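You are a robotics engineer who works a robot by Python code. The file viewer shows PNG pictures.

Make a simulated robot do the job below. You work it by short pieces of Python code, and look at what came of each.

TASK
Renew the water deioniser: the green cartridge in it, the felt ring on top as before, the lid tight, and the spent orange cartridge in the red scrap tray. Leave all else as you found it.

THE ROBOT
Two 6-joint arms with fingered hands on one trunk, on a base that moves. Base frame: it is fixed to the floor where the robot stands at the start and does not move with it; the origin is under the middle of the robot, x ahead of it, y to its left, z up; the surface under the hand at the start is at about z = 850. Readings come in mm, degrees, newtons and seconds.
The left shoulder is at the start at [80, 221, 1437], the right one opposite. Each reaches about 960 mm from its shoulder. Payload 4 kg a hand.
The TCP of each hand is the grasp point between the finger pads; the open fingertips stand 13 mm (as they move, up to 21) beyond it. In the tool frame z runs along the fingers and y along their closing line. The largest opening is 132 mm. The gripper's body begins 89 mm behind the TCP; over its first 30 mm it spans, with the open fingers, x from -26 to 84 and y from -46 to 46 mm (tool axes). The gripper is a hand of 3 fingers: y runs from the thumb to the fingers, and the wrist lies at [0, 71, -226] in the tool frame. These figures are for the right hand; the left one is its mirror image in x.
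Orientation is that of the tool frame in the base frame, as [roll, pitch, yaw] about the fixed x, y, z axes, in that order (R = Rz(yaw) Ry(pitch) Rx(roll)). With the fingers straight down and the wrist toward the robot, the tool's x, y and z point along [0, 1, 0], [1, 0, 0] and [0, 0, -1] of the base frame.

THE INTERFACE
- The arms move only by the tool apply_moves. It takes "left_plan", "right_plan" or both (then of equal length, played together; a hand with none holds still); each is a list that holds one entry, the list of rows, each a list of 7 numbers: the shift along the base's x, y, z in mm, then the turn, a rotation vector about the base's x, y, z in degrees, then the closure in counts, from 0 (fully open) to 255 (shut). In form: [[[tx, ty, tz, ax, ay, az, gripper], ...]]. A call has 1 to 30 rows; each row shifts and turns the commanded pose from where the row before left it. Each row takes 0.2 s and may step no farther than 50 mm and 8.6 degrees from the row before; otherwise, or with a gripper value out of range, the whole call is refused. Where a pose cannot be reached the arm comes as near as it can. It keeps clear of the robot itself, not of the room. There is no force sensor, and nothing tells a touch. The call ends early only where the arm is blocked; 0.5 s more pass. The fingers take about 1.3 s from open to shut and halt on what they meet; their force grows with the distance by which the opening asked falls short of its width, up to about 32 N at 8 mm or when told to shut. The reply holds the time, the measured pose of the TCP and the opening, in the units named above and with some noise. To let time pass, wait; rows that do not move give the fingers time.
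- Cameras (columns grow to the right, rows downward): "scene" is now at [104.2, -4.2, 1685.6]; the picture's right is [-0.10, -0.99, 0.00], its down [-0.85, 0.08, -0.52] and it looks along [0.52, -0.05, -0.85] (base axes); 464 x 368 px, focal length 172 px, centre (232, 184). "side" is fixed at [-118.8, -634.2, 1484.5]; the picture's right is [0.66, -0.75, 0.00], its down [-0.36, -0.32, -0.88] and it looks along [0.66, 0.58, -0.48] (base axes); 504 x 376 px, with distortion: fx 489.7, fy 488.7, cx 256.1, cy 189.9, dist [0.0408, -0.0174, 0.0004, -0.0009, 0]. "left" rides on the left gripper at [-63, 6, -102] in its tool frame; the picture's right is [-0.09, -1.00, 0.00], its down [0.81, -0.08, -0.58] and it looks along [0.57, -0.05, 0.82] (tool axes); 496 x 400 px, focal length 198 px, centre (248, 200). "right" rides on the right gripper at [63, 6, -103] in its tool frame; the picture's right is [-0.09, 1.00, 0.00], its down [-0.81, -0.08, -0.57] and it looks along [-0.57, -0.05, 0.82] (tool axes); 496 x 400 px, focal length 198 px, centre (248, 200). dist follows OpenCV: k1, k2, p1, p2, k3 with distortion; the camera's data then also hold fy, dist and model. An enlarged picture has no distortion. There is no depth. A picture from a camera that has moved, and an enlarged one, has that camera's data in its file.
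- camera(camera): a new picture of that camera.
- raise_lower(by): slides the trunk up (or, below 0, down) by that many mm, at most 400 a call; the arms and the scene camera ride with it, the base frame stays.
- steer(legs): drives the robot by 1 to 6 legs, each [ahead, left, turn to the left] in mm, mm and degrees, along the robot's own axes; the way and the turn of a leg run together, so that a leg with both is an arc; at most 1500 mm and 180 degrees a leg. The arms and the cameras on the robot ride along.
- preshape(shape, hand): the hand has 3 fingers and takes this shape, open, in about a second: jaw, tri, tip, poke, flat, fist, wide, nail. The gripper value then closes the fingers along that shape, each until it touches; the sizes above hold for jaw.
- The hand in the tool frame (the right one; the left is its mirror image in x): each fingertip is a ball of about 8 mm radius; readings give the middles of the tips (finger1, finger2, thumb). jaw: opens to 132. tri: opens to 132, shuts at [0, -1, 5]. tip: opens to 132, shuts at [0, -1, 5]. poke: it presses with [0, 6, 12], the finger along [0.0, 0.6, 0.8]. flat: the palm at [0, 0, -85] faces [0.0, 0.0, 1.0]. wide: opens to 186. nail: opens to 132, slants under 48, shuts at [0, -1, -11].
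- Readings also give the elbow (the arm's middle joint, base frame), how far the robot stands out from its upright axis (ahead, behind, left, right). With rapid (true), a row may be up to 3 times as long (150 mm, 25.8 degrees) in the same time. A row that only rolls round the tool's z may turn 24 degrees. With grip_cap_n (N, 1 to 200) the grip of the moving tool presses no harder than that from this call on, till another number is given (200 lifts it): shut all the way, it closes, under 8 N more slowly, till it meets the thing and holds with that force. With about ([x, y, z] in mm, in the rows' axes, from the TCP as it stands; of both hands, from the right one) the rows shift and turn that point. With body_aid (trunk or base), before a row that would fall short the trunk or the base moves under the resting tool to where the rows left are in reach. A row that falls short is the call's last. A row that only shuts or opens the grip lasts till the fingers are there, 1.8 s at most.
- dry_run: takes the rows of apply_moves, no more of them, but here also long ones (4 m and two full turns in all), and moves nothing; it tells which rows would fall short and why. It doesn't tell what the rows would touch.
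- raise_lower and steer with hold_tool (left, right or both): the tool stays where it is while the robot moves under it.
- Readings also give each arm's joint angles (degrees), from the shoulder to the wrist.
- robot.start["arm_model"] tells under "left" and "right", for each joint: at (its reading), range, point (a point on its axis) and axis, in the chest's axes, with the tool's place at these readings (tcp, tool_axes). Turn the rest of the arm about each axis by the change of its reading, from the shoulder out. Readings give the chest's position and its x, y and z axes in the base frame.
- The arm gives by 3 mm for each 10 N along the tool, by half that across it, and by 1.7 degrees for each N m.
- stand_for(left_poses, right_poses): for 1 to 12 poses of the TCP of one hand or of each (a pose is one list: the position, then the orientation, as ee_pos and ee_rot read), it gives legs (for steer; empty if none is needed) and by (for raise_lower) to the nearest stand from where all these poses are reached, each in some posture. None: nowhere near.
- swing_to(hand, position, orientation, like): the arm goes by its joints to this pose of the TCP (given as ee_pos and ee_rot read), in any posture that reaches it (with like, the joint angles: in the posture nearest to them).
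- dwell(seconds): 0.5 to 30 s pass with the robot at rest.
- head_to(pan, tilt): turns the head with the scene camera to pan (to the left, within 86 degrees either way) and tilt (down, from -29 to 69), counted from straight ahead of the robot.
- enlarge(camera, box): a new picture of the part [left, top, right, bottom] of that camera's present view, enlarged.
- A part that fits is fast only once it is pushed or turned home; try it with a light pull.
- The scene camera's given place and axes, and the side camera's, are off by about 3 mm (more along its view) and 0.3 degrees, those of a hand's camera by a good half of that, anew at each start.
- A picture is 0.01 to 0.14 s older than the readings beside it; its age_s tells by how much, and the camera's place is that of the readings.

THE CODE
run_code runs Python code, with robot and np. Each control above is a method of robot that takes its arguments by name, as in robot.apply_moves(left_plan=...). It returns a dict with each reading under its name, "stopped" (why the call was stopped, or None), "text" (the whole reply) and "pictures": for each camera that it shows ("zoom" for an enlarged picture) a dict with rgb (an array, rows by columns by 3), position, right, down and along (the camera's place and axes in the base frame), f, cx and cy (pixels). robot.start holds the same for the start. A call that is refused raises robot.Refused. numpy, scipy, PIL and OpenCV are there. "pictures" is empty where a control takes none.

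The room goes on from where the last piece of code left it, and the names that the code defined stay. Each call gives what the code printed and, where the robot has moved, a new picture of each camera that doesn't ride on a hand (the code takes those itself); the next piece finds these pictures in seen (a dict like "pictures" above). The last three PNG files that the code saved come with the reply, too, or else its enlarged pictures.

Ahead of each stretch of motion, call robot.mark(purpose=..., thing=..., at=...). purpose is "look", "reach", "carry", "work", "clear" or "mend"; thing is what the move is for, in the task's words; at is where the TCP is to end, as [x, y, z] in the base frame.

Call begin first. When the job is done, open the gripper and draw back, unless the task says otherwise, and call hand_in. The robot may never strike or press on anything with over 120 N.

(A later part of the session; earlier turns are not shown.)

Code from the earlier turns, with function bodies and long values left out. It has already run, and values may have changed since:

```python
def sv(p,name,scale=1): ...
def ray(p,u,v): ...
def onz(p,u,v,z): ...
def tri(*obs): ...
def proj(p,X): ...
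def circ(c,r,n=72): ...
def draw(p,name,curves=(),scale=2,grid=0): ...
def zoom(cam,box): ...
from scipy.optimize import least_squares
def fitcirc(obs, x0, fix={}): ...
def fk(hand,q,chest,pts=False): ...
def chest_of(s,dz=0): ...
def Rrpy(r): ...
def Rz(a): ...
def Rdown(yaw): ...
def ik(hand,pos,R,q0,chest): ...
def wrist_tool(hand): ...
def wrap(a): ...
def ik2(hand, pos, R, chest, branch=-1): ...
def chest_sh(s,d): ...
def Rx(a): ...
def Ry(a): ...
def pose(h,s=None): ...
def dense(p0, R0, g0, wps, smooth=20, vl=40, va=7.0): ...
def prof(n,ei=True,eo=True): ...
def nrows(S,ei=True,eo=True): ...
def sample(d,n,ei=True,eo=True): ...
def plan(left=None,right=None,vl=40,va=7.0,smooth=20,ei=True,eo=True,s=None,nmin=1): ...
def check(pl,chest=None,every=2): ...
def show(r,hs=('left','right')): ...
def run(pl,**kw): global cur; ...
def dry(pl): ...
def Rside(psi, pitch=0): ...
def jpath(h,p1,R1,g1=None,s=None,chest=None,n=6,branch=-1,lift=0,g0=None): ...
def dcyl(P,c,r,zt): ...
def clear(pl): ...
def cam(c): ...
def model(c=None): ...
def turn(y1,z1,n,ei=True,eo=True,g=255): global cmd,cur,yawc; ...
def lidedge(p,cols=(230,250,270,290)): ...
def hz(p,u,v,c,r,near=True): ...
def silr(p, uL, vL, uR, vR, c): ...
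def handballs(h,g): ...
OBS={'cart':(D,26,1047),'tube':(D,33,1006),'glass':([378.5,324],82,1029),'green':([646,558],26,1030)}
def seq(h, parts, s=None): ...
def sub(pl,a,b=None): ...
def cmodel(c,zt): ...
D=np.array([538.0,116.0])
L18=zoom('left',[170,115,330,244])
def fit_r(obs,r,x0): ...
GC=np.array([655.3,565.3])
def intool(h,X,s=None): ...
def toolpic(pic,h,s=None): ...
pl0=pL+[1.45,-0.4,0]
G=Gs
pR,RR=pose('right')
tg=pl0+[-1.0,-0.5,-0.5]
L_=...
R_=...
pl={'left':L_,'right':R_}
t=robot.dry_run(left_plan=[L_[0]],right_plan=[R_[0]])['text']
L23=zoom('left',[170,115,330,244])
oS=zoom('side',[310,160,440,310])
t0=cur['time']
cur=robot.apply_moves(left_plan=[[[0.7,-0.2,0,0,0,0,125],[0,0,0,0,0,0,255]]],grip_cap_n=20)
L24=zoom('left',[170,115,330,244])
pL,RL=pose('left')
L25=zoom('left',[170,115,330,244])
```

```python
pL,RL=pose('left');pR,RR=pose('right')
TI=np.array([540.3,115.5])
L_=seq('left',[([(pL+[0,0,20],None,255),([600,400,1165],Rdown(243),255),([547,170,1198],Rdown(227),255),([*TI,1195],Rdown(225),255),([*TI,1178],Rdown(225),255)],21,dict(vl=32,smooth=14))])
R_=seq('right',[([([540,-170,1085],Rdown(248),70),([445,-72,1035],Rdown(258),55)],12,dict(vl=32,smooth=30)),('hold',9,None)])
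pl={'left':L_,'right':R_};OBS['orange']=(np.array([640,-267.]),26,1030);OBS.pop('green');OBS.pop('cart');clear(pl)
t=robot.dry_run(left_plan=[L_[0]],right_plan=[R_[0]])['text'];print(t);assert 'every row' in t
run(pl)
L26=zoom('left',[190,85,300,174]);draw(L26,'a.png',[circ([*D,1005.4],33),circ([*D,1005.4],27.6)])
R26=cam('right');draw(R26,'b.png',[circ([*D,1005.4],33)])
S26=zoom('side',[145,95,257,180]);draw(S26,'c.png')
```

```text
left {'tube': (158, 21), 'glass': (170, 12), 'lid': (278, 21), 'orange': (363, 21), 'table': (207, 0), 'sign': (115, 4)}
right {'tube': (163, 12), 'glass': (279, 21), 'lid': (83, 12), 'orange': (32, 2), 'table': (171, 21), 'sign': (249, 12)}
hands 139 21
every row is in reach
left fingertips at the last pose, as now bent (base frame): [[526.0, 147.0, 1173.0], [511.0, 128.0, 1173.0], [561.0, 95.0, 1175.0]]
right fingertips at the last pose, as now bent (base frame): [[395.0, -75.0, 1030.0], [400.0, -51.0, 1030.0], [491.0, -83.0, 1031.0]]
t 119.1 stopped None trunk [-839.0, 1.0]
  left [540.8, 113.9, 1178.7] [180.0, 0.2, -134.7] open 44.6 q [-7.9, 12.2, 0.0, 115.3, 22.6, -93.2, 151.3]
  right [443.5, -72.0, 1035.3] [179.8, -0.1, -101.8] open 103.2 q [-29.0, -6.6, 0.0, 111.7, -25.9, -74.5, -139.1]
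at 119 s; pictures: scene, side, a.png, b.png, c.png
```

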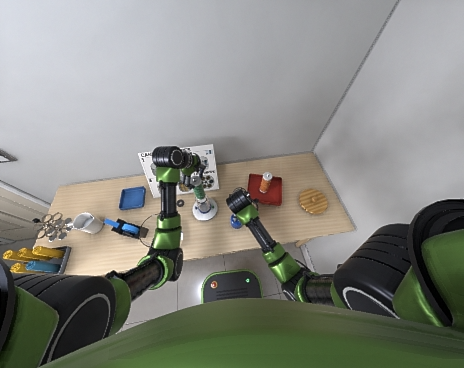

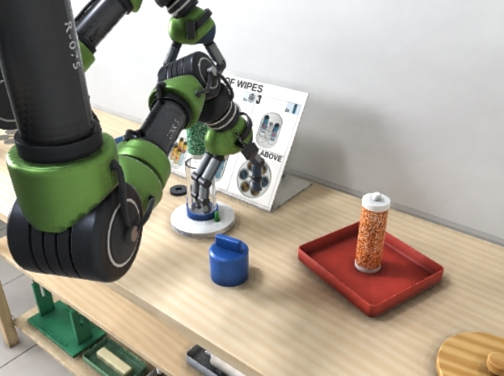

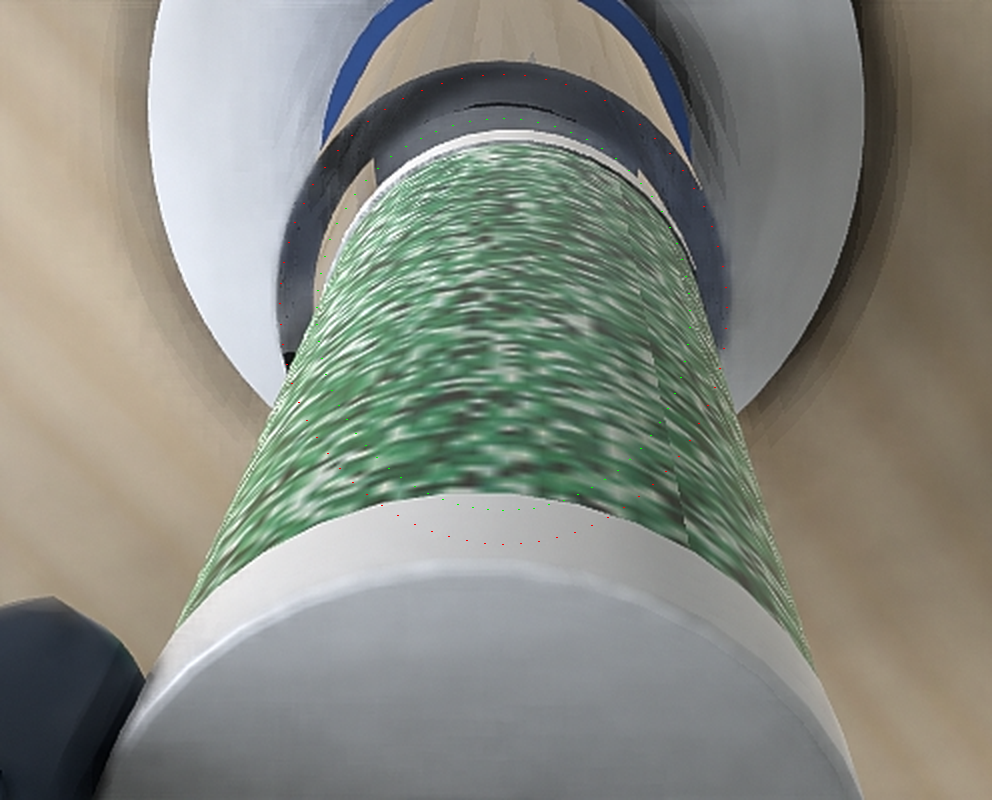

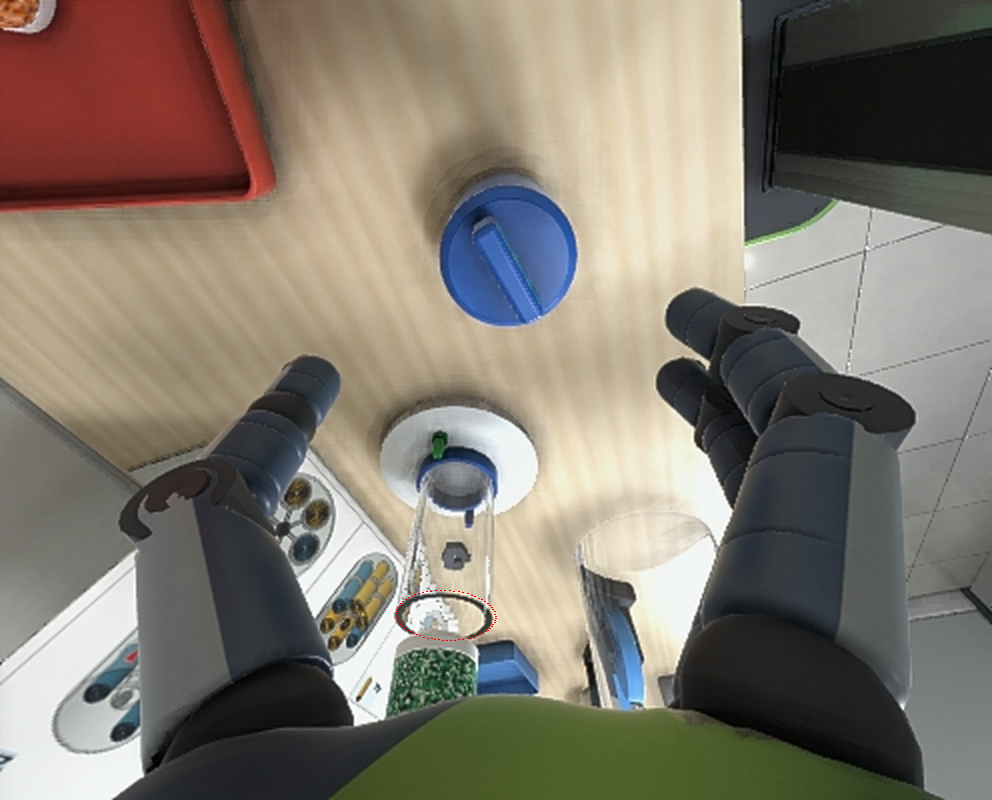

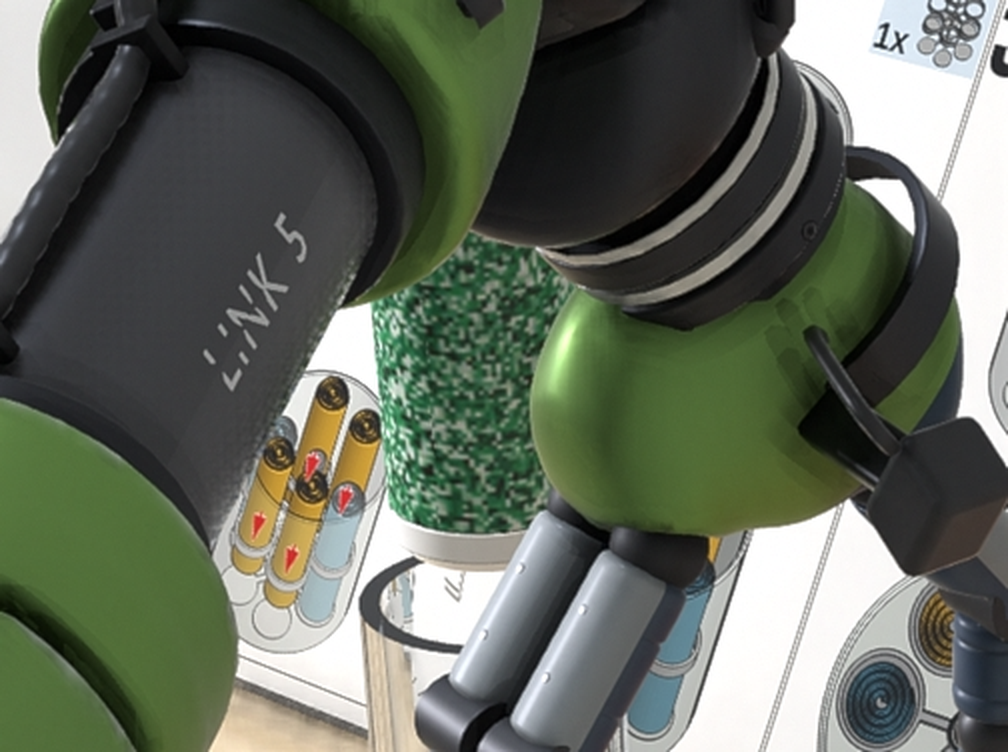

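```python
R27=zoom('right',[175,280,270,357]);draw(R27,'a.png')
C27=zoom('scene',[180,170,224,205]);draw(C27,'b.png')
```

```text
at 119 s; pictures: a.png, b.png
```

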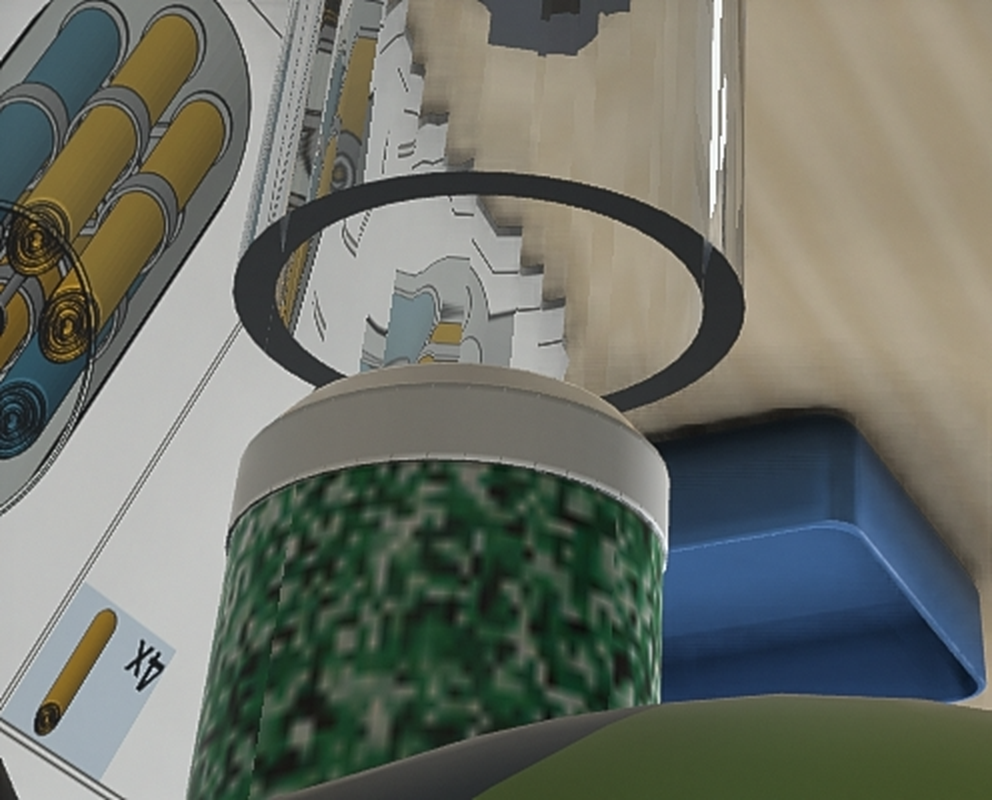

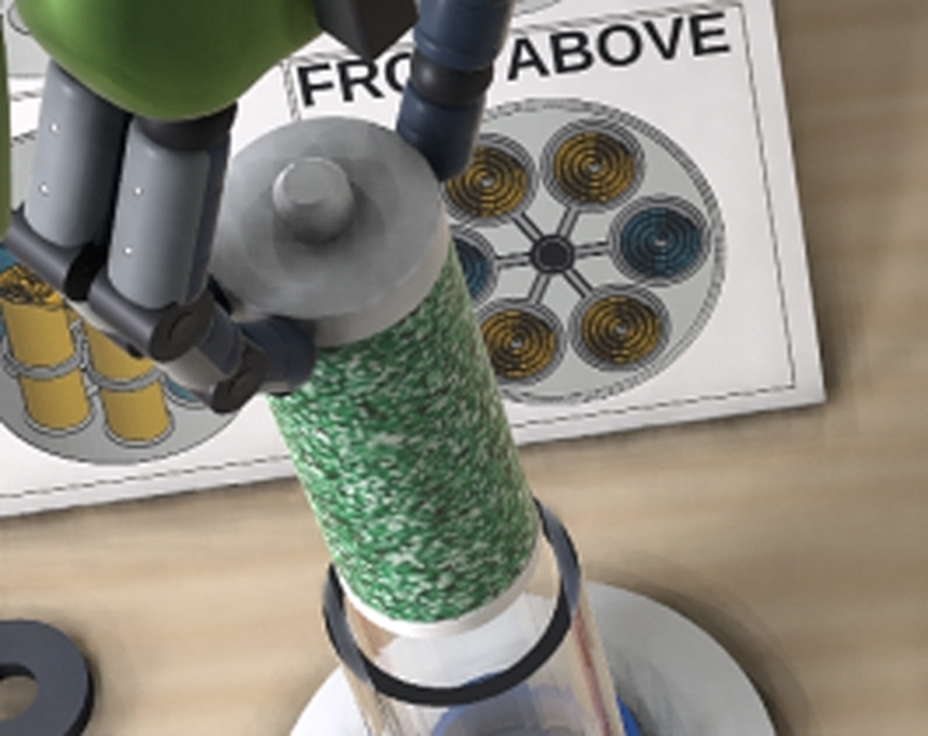

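```python
def fixz(p,pts,z,r=None):
    def res(x): return [np.hypot(*(onz(p,u/2,v/2,z)[:2]-x[:2]))-(x[2] if r is None else r) for u,v in pts]+[1e-3*(x[2]-30)]
    return least_squares(res,[538,116,30.]).x
def shifted(p,dxy):
    q=dict(p);q['position']=np.asarray(p['position'])+[dxy[0],dxy[1],0];return q
rimR=fixz(R27,[(234,290),(745,308),(480,171),(320,387),(630,409),(320,199),(660,212)],1005.4);print(rimR)
rimL=fixz(L26,[(277,295),(732,295),(505,60),(340,130),(665,133)],1005.4);print(rimL)
rimC=fixz(C27,[(322,600),(581,575),(440,704),(540,499),(365,680),(540,663)],1005.4);print(rimC)
Rs,Ls,Cs=shifted(R27,D-rimR[:2]),shifted(L26,D-rimL[:2]),shifted(C27,D-rimC[:2])
obsR=(Rs,[(227,545),(290,481),(420,457),(550,470),(640,510),(668,560)])
obsL=(Ls,[(520,142),(420,165),(620,177),(355,232),(680,248)])
obsC=(Cs,[(350,596),(430,623),(500,594)])
print(fit_r([obsR,obsL],26,[538,116,1035]));print(fit_r([obsR,obsL,obsC],26,[538,116,1035]))
print(silr(Rs,231,510,669,510,D), 'lowest edge', fit_r([(Rs,[(340,379),(450,363),(560,381)]),],21,[540,116,1020]))
print(hz(Rs,445,363,np.array([540.,116]),21),hz(Rs,440,383,np.array([540.,116]),26))
```

```text
[540.2 118.1  32.7]
[538.9 116.9  33.5]
[537.8 114.6  32.8]
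(array([ 539.9,  116.1, 1033.8]), array([ 0.1, -0.2, -0.1,  0.2,  0.1, -0.2,  0.1,  0.2, -0. , -0.4, -0.3]))
(array([ 539.9,  116.3, 1033.8]), array([ 0.3, -0.1, -0.1,  0.1, -0. , -0.4,  0.1,  0.1,  0. , -0.5, -0.2,  0.6,  0.3, -0.1]))
(np.float64(-25.93), np.float64(-2.02)) lowest edge (array([ 533.3,  101.1, 1029.1]), array([-0.,  0., -0.]))
[ 534.    95.9 1021.7] [ 532.1   91.2 1026.1]
at 119 s; pictures: none, as the robot has not moved
```

```python
L27=zoom('left',[170,115,330,244]);draw(L27,'a.png')
L27s=shifted(L27,D-rimL[:2])
print(fit_r([(L27s,[(176,425),(731,430),(460,675),(455,208),(270,618),(655,615),(250,280),(660,282)])],26,[538,116,1183]))
print(fixz(Cs,[(345,116),(440,215),(330,318),(240,148),(410,285)],1183.0))
print(silr(Rs,188,795,662,700,D))
```

```text
(array([ 538.8,  116.9, 1183.5]), array([ 0.2, -0.2, -0.6, -0.3,  0.1,  0.5,  0. ,  0.1]))
[536.2 117.3  26.2]
(np.float64(-25.31), np.float64(-1.51))
at 119 s; pictures: a.png
```

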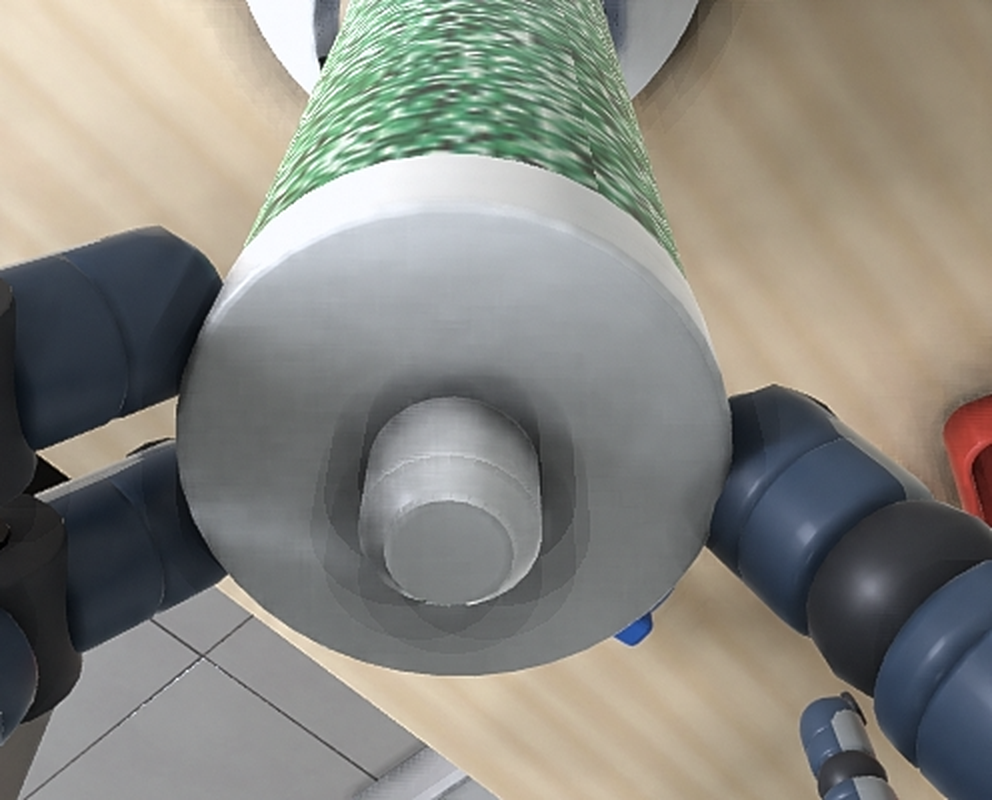

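```python
pL,RL=pose('left');Rn=Ry(0.5)@RL;b=pL+[-0.7,-0.2,0]
L_=seq('left',[([(b+[0,0,-6],Rn,255)],1,{}),([(b+[0,0,-36],Rn,255)],3,dict(vl=11,ei=False,eo=False)),([([b[0],b[1],1040],Rn,255)],6,dict(vl=19,ei=False,eo=False)),([([b[0],b[1],1028],Rn,255)],3,dict(vl=6,ei=False))])
run({'left':L_})
L28=zoom('left',[170,95,330,224]);draw(L28,'a.png')
R28=zoom('right',[165,200,285,360]);draw(R28,'b.png',cmodel(D+[2.2,2.1],1033.8)[2:])
```

```text
t 122.0 stopped None trunk [-839.0, 1.0]
  left [541.3, 112.2, 1030.8] [179.5, -0.1, -134.8] open 44.8 q [-8.0, 5.2, 0.0, 98.1, 23.9, -71.3, 142.0]
at 122 s; pictures: scene, side, a.png, b.png
```

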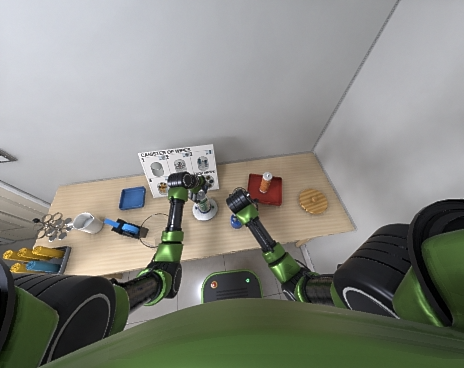

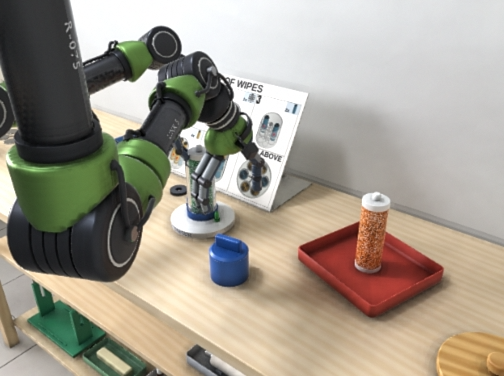

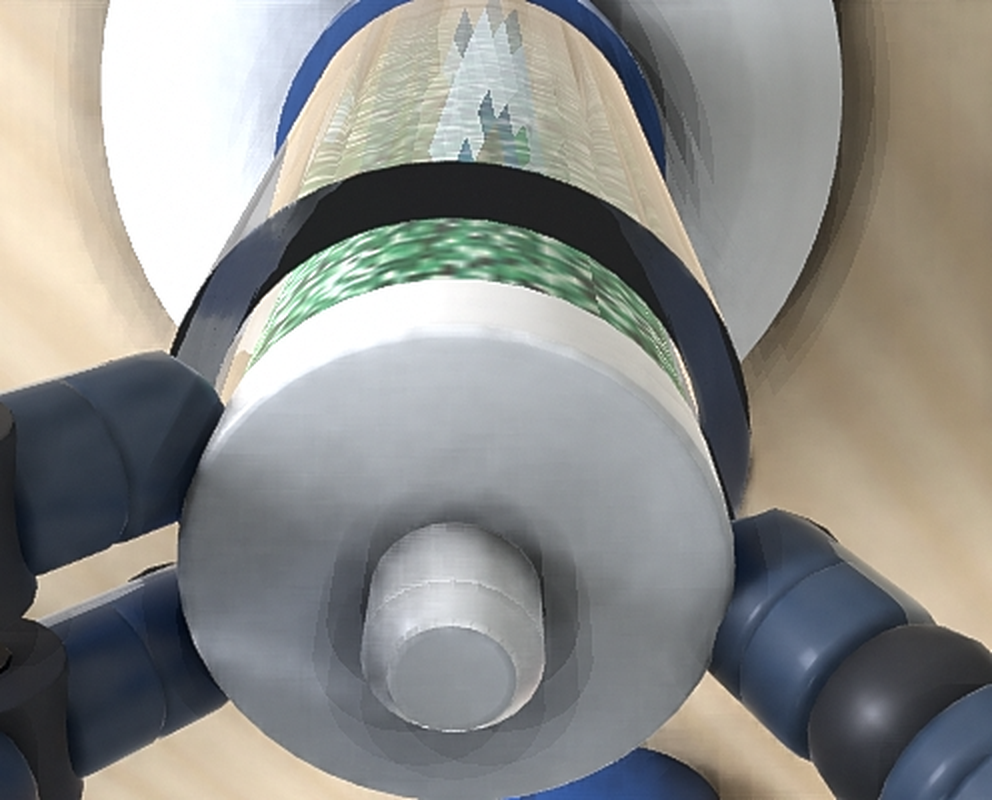

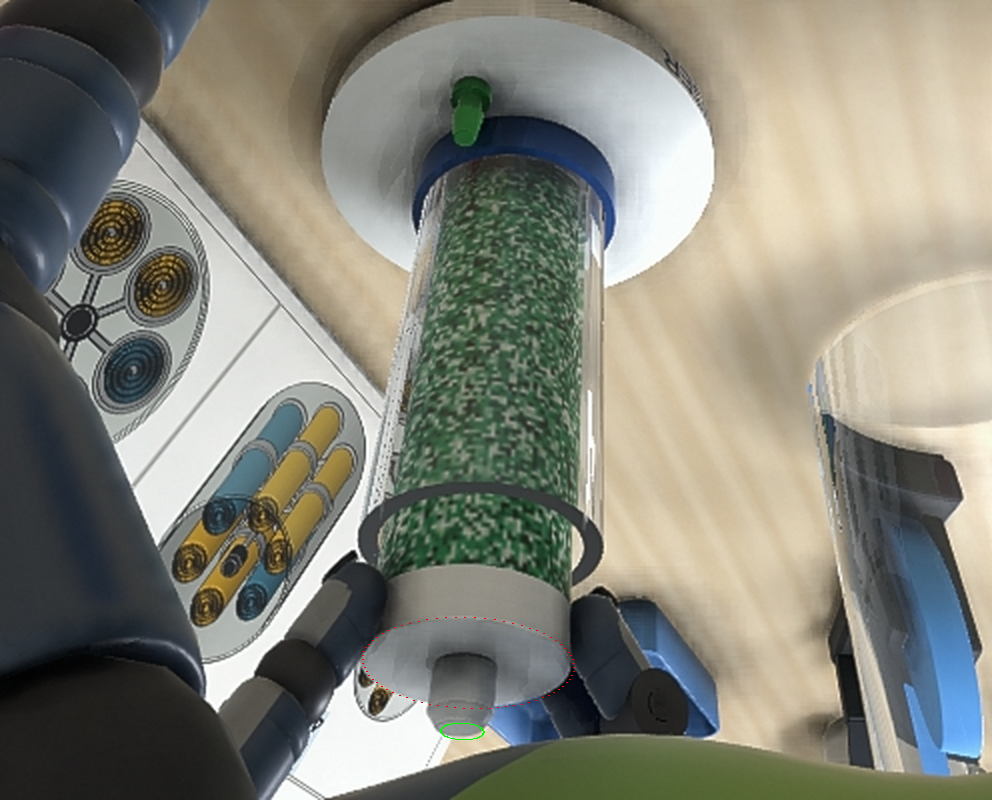

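```python
robot.mark(purpose='clear',thing='green cartridge',at=[541,113,1090])
cur=robot.preshape(shape='nail',hand='left');G['left']=0;show(cur,['left']);print(cur['left_fingertips'],cur['left_shape'])
L29=cam('left');draw(L29,'a.png',cmodel(D,1033.8)[2:])
R29=zoom('right',[135,200,315,360]);draw(R29,'b.png',cmodel(D+[2.2,2.1],1033.8)[2:])
```

```text
t 122.9 stopped None trunk [-839.0, 1.0]
  left [541.2, 114.3, 1028.0] [179.5, -0.1, -134.8] open 129.1 q [-8.0, 5.1, 0.0, 97.8, 23.9, -71.0, 141.9]
[[-12.3, 71.5, 5.9], [11.3, 69.7, 6.0], [0.1, -73.2, 5.3]] nail
at 123 s; pictures: scene, side, a.png, b.png
```

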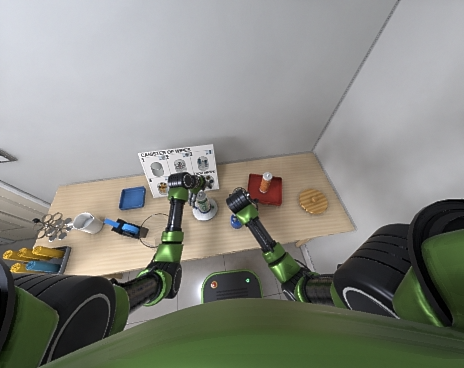

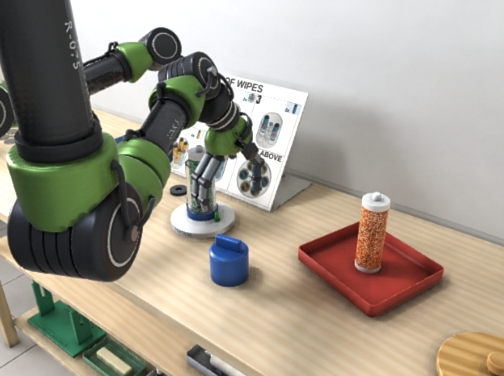

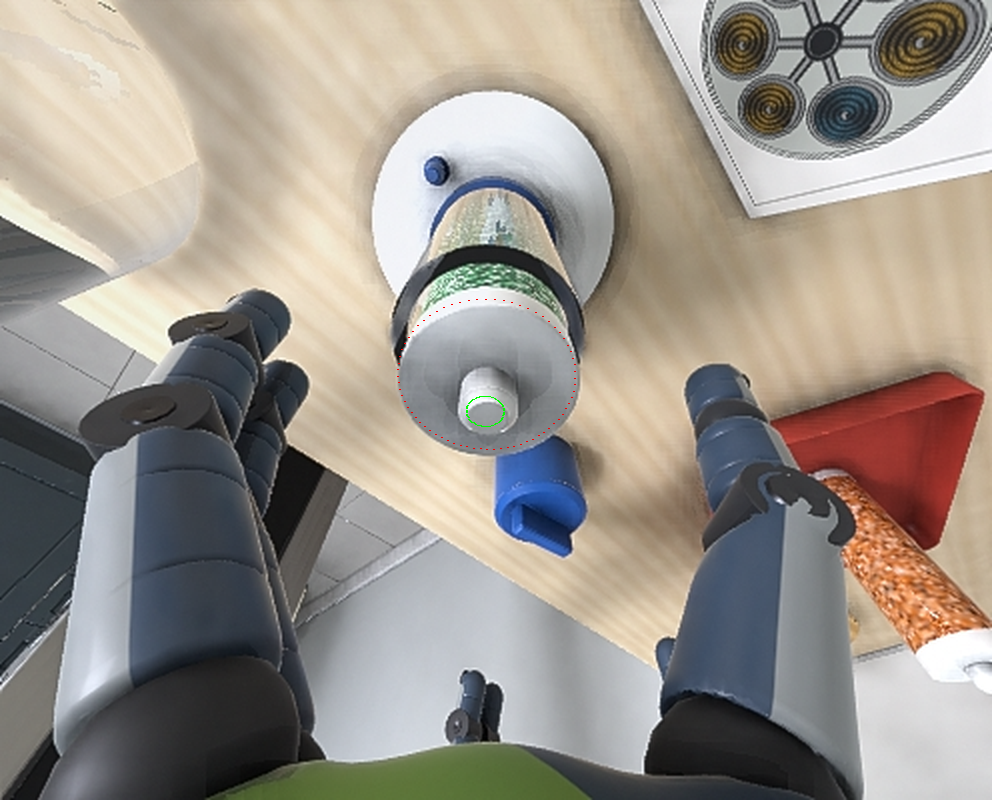

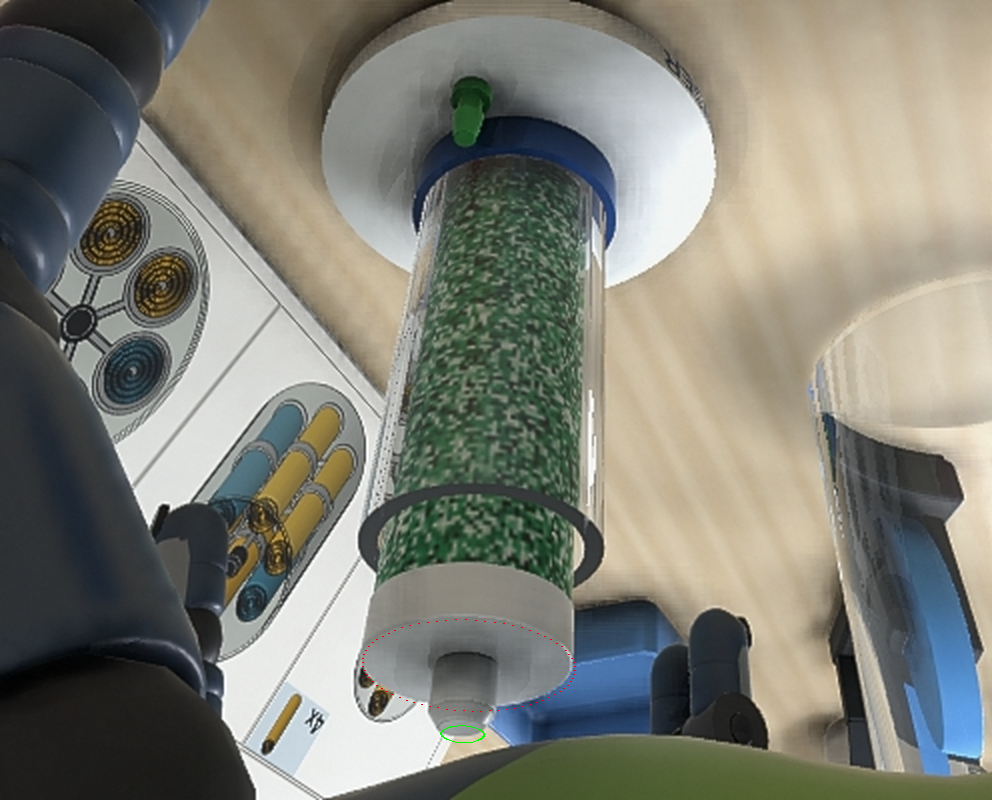

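```python
RG=np.array([595.,268.]);OBS['cart']=(D,26,1047)
pL,RL=pose('left')
L_=seq('left',[([(pL+[0,0,48],None,30),([585,235,1060],Rdown(225),140),([*RG,980],Rdown(225),160),([*RG,895],Rdown(225),160)],None,dict(vl=32,smooth=14))])
pl={'left':L_};check(pl,every=3);clear(pl);t=robot.dry_run(left_plan=[L_[0]])['text'];print(t);assert 'every row' in t
robot.mark(purpose='mend',thing='felt ring (pick it up from the table)',at=[*RG,850])
run(pl);print(cur['left_fingertips'])
L30=zoom('left',[150,105,350,266]);draw(L30,'a.png',[circ([*RG,859.5],24),circ([*RG,859.5],9)])
S30=zoom('side',[135,145,219,208]);draw(S30,'b.png')
```

```text
left 14 rows
   0 [ 541.2  114.3 1028. ] W [ 492.8  163.  1254.2] [ -7.7   5.9   0.   96.4  24.1 -70.8 141.5] 0.0 31
   3 [ 543.8  121.6 1071.2] W [ 495.3  170.3 1297.4] [ -6.7   7.2   0.  102.1  23.9 -77.5 143.4] 0.0 29
   6 [ 574.7  206.6 1063.7] W [ 525.1  256.3 1289.5] [  4.7  11.2   0.   95.5  29.9 -80.  132.2] 0.0 35
   9 [ 592.4  259.5 1000.3] W [ 542.5  309.5 1225.9] [ 11.   14.3   0.   80.8  33.9 -73.2 120.4] 0.0 42
   12 [595.  268.  917.8] W [ 545.1  318.  1143.4] [ 11.9  17.2   0.   62.7  37.9 -61.4 110. ] 0.0 54
   14 [595. 268. 895.] W [ 545.1  318.  1120.6] [ 11.9  18.7   0.   56.5  39.6 -57.8 106.6] 0.0 55
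left {'tube': (33, 0), 'glass': (63, 14), 'lid': (178, 0), 'orange': (297, 0), 'cart': (28, 4), 'table': (31, 14), 'sign': (40, 14)}
hands 126 1
every row is in reach
left fingertips at the last pose, as now bent (base frame): [[552.0, 328.0, 888.0], [536.0, 310.0, 888.0], [645.0, 217.0, 890.0]]
t 126.7 stopped None trunk [-839.0, 1.0]
  left [592.7, 269.0, 894.6] [180.0, 0.0, -135.3] open 49.0 q [12.0, 17.4, 0.0, 58.8, 39.3, -58.6, 106.9]
[[-11.8, 33.1, -9.7], [12.4, 31.3, -10.7], [-0.2, -32.7, -10.6]]
at 127 s; pictures: scene, side, a.png, b.png
```

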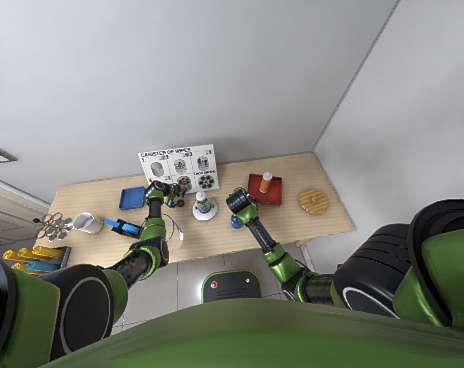

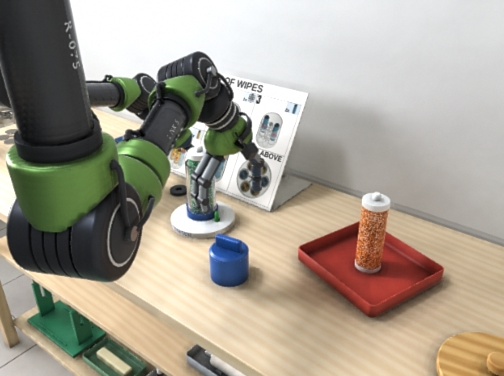

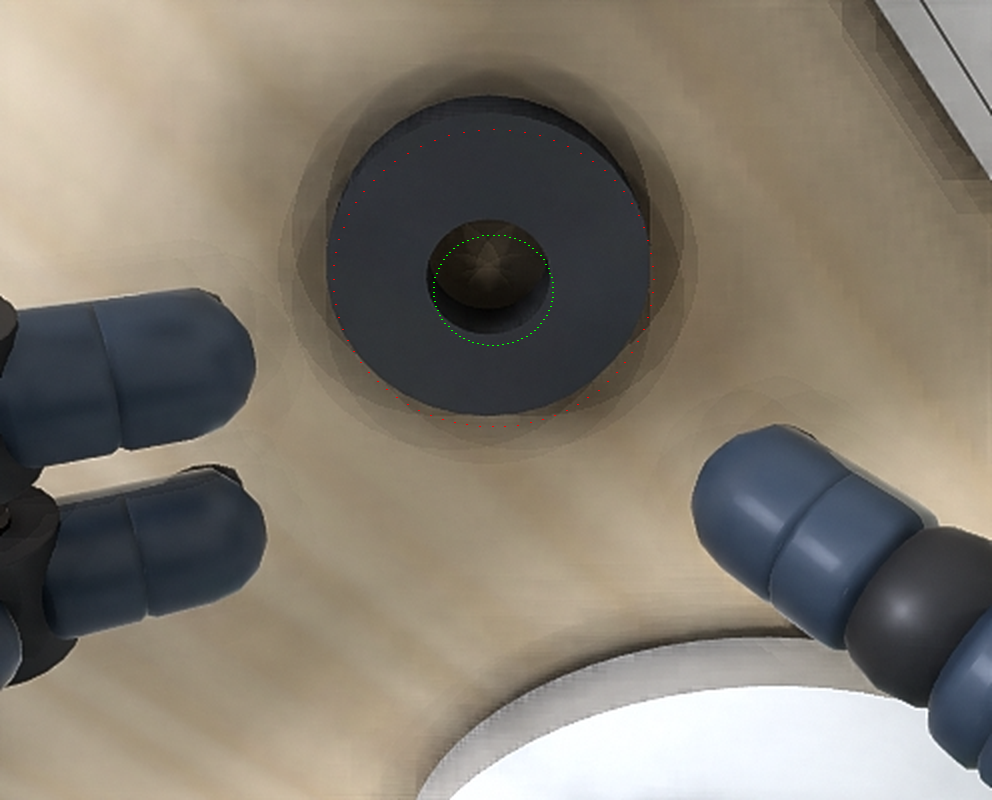

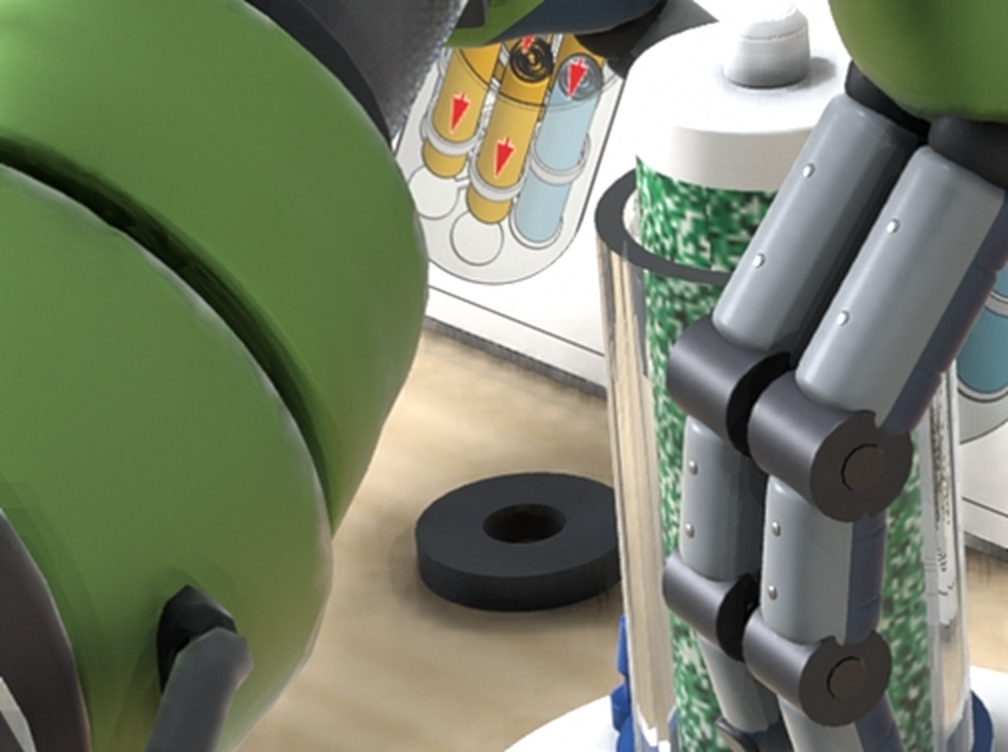

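```python
Lf=zoom('left',[140,150,230,240]);draw(Lf,'a.png')
Lt=zoom('left',[275,170,365,250]);draw(Lt,'b.png')
Sf=zoom('side',[180,165,230,215]);draw(Sf,'c.png')
print(fit_r([(L30,[(328,265),(650,265),(489,415),(489,112),(375,372),(605,372),(380,152),(600,152)])],24,[595,268,859]))
```

```text
(array([596.2, 270.2, 860. ]), array([-0.1, -0.2, -0.1,  0. ,  0.1,  0.2,  0. ,  0.1]))
at 127 s; pictures: a.png, b.png, c.png
```

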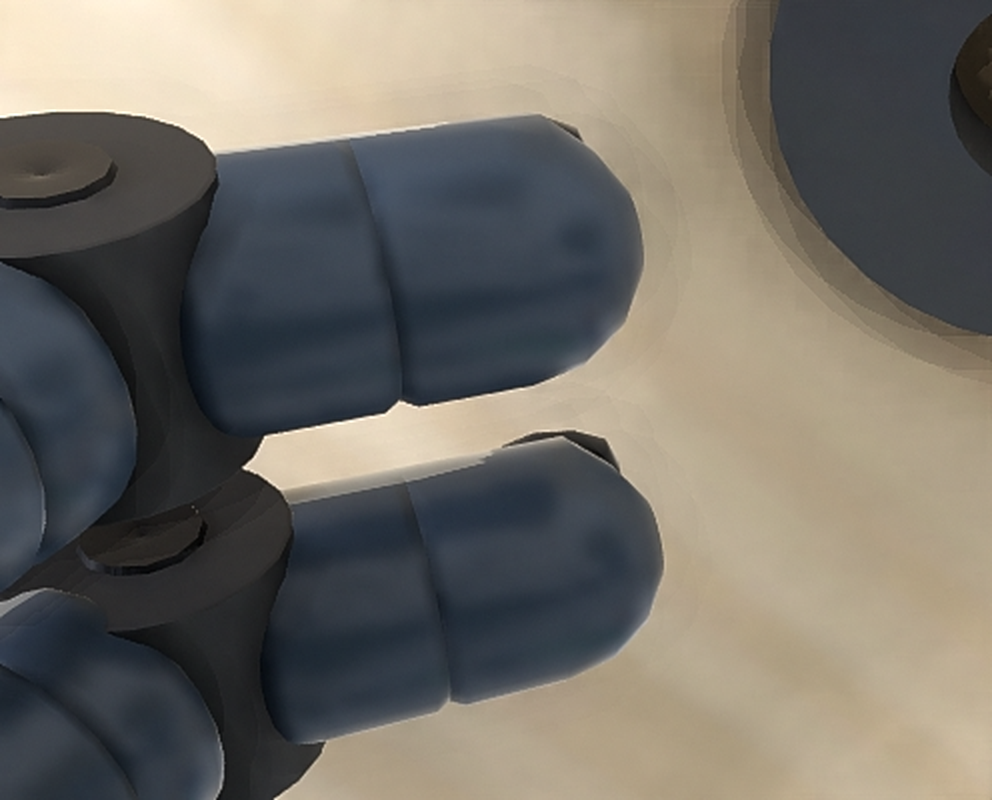

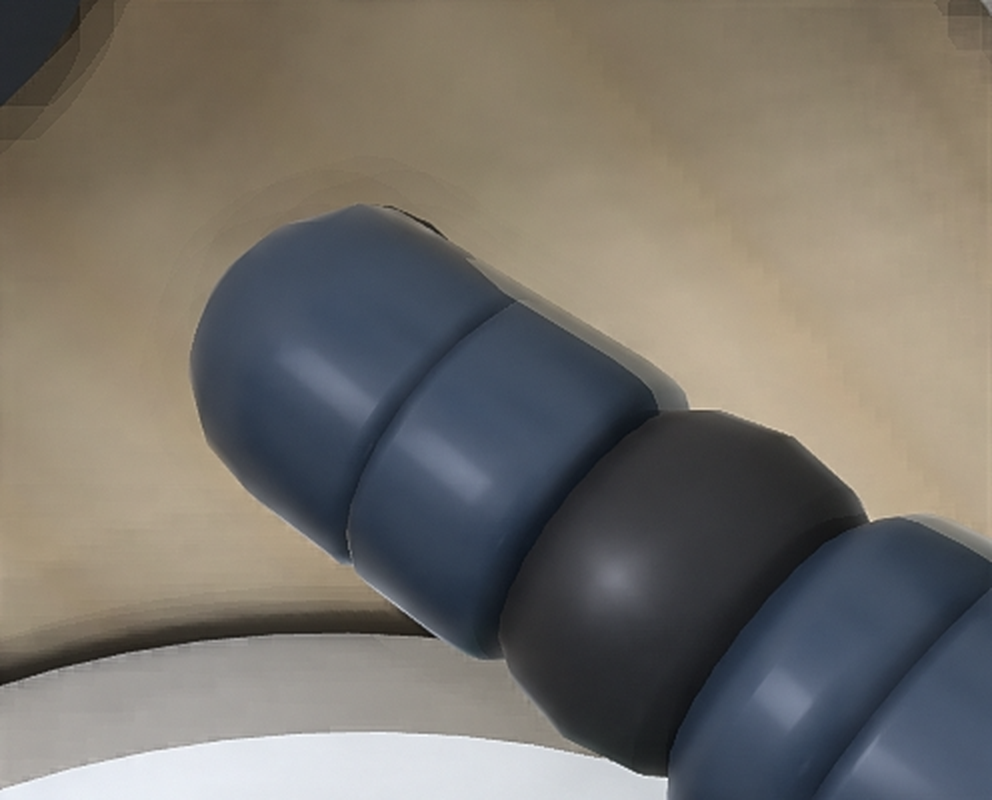

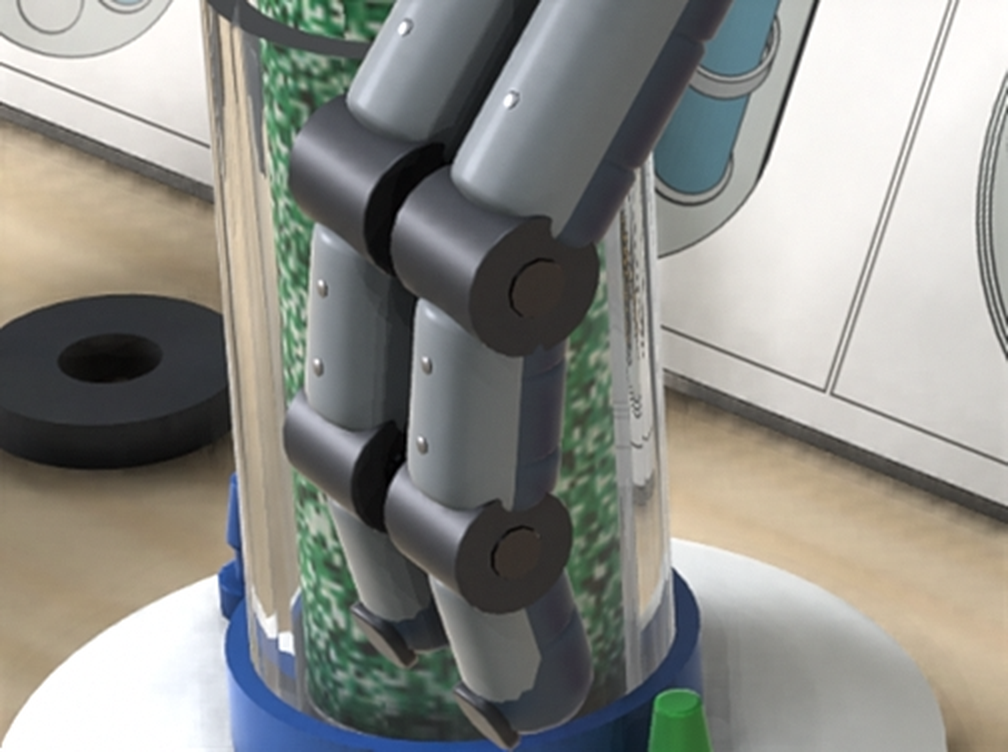

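```python
Tf=toolpic(Lf,'left');T2=dict(Tf);T2['position']=Tf['position']-np.array([24,0,0])
print(Tf['position'])
print('nail corner',tri((Tf,575/2,128/2),(T2,605/2,438/2)),tri((Tf,583/2,142/2),(T2,620/2,470/2)))
print('ball front',tri((Tf,643/2,255/2),(T2,663/2,560/2)))
print('pad groove ends',tri((Tf,350/2,141/2),(T2,405/2,482/2)),tri((Tf,401/2,402/2),(T2,450/2,701/2)))
print(proj(Tf,[[-12,32.3,-10.3],[12,32.3,-10.3]])*2)
```

```text
[ -63.3    4.5 -101.4]
nail corner (array([-13.3,  30. ,   0.9]), [0.3, 0.3]) (array([-16.2,  27.5,  -6.7]), [0.5, 0.5])
ball front (array([-8.9, 24.6, -6.9]), [0.2, 0.2])
pad groove ends (array([-16.8,  40. , -10.4]), [0.1, 0.1]) (array([ -2.9,  37.2, -15.8]), [0.2, 0.2])
[[499.5 226.6]
 [531.2 548.4]]
at 127 s; pictures: none, as the robot has not moved
```

```python
CAMT={h:toolpic(robot.start['pictures'][h],h,robot.start) for h in ('left','right')}
print({h:CAMT[h]['position'] for h in CAMT})
def tp(pic,h):
    q=dict(pic)
    for k in ('position','right','down','along'):q[k]=CAMT[h][k]
    return q
print('held ring',fit_r([(tp(L18,'left'),[(215,430),(462,637),(460,218),(300,583),(630,570),(650,290)])],24,[0,0,3]))
print('held green',fit_r([(tp(L27,'left'),[(176,425),(731,430),(460,675),(455,208),(270,618),(655,615),(250,280),(660,282)])],26,[0,0,-3]))
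rt,_=fit_r([(tp(L30,'left'),[(328,265),(650,265),(489,415),(489,112),(375,372),(605,372),(380,152),(600,152)])],24,[0,0,35]);print('ring now',rt)
pL,RL=pose('left')
dv=RL@(rt-np.array([0.6,1.4,-5.5]));print(dv)
```

```text
{'left': array([ -63. ,    6.8, -102.6]), 'right': array([  65.1,    6.8, -102.2])}
held ring (array([0.3, 3.3, 1.4]), array([-0. ,  0.3, -0.3,  0. , -0.5,  0.5]))
held green (array([-0.9,  3.5, -5. ]), array([ 0.2, -0.2, -0.6, -0.2,  0.1,  0.5,  0. ,  0.1]))
ring now [-3.2  0.6 33.5]
[  3.3   2.1 -39. ]
at 127 s; pictures: none, as the robot has not moved
```

```python
cur=robot.apply_moves(left_plan=[[[1.7,0.4,-8,0,0,0,160],[1.65,0.35,-12,0,0,0,160],[0,0,-10,0,0,0,160],[0,0,-6,0,0,0,160],[0,0,-3,0,0,0,160]]]);show(cur,['left']);print(cur['left_fingertips'])
L31=zoom('left',[150,125,330,270]);draw(L31,'a.png')
S31=zoom('side',[150,170,206,212]);draw(S31,'b.png')
C31=zoom('scene',[160,186,204,221]);draw(C31,'c.png')
```

```text
t 128.2 stopped None trunk [-839.0, 1.0]
  left [596.8, 269.1, 856.4] [180.0, 0.0, -135.3] open 49.0 q [12.0, 22.2, 0.0, 44.4, 43.8, -51.4, 99.0]
[[-11.8, 33.1, -9.7], [12.4, 31.3, -10.7], [-0.2, -32.7, -10.6]]
at 128 s; pictures: scene, side, a.png, b.png, c.png
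```

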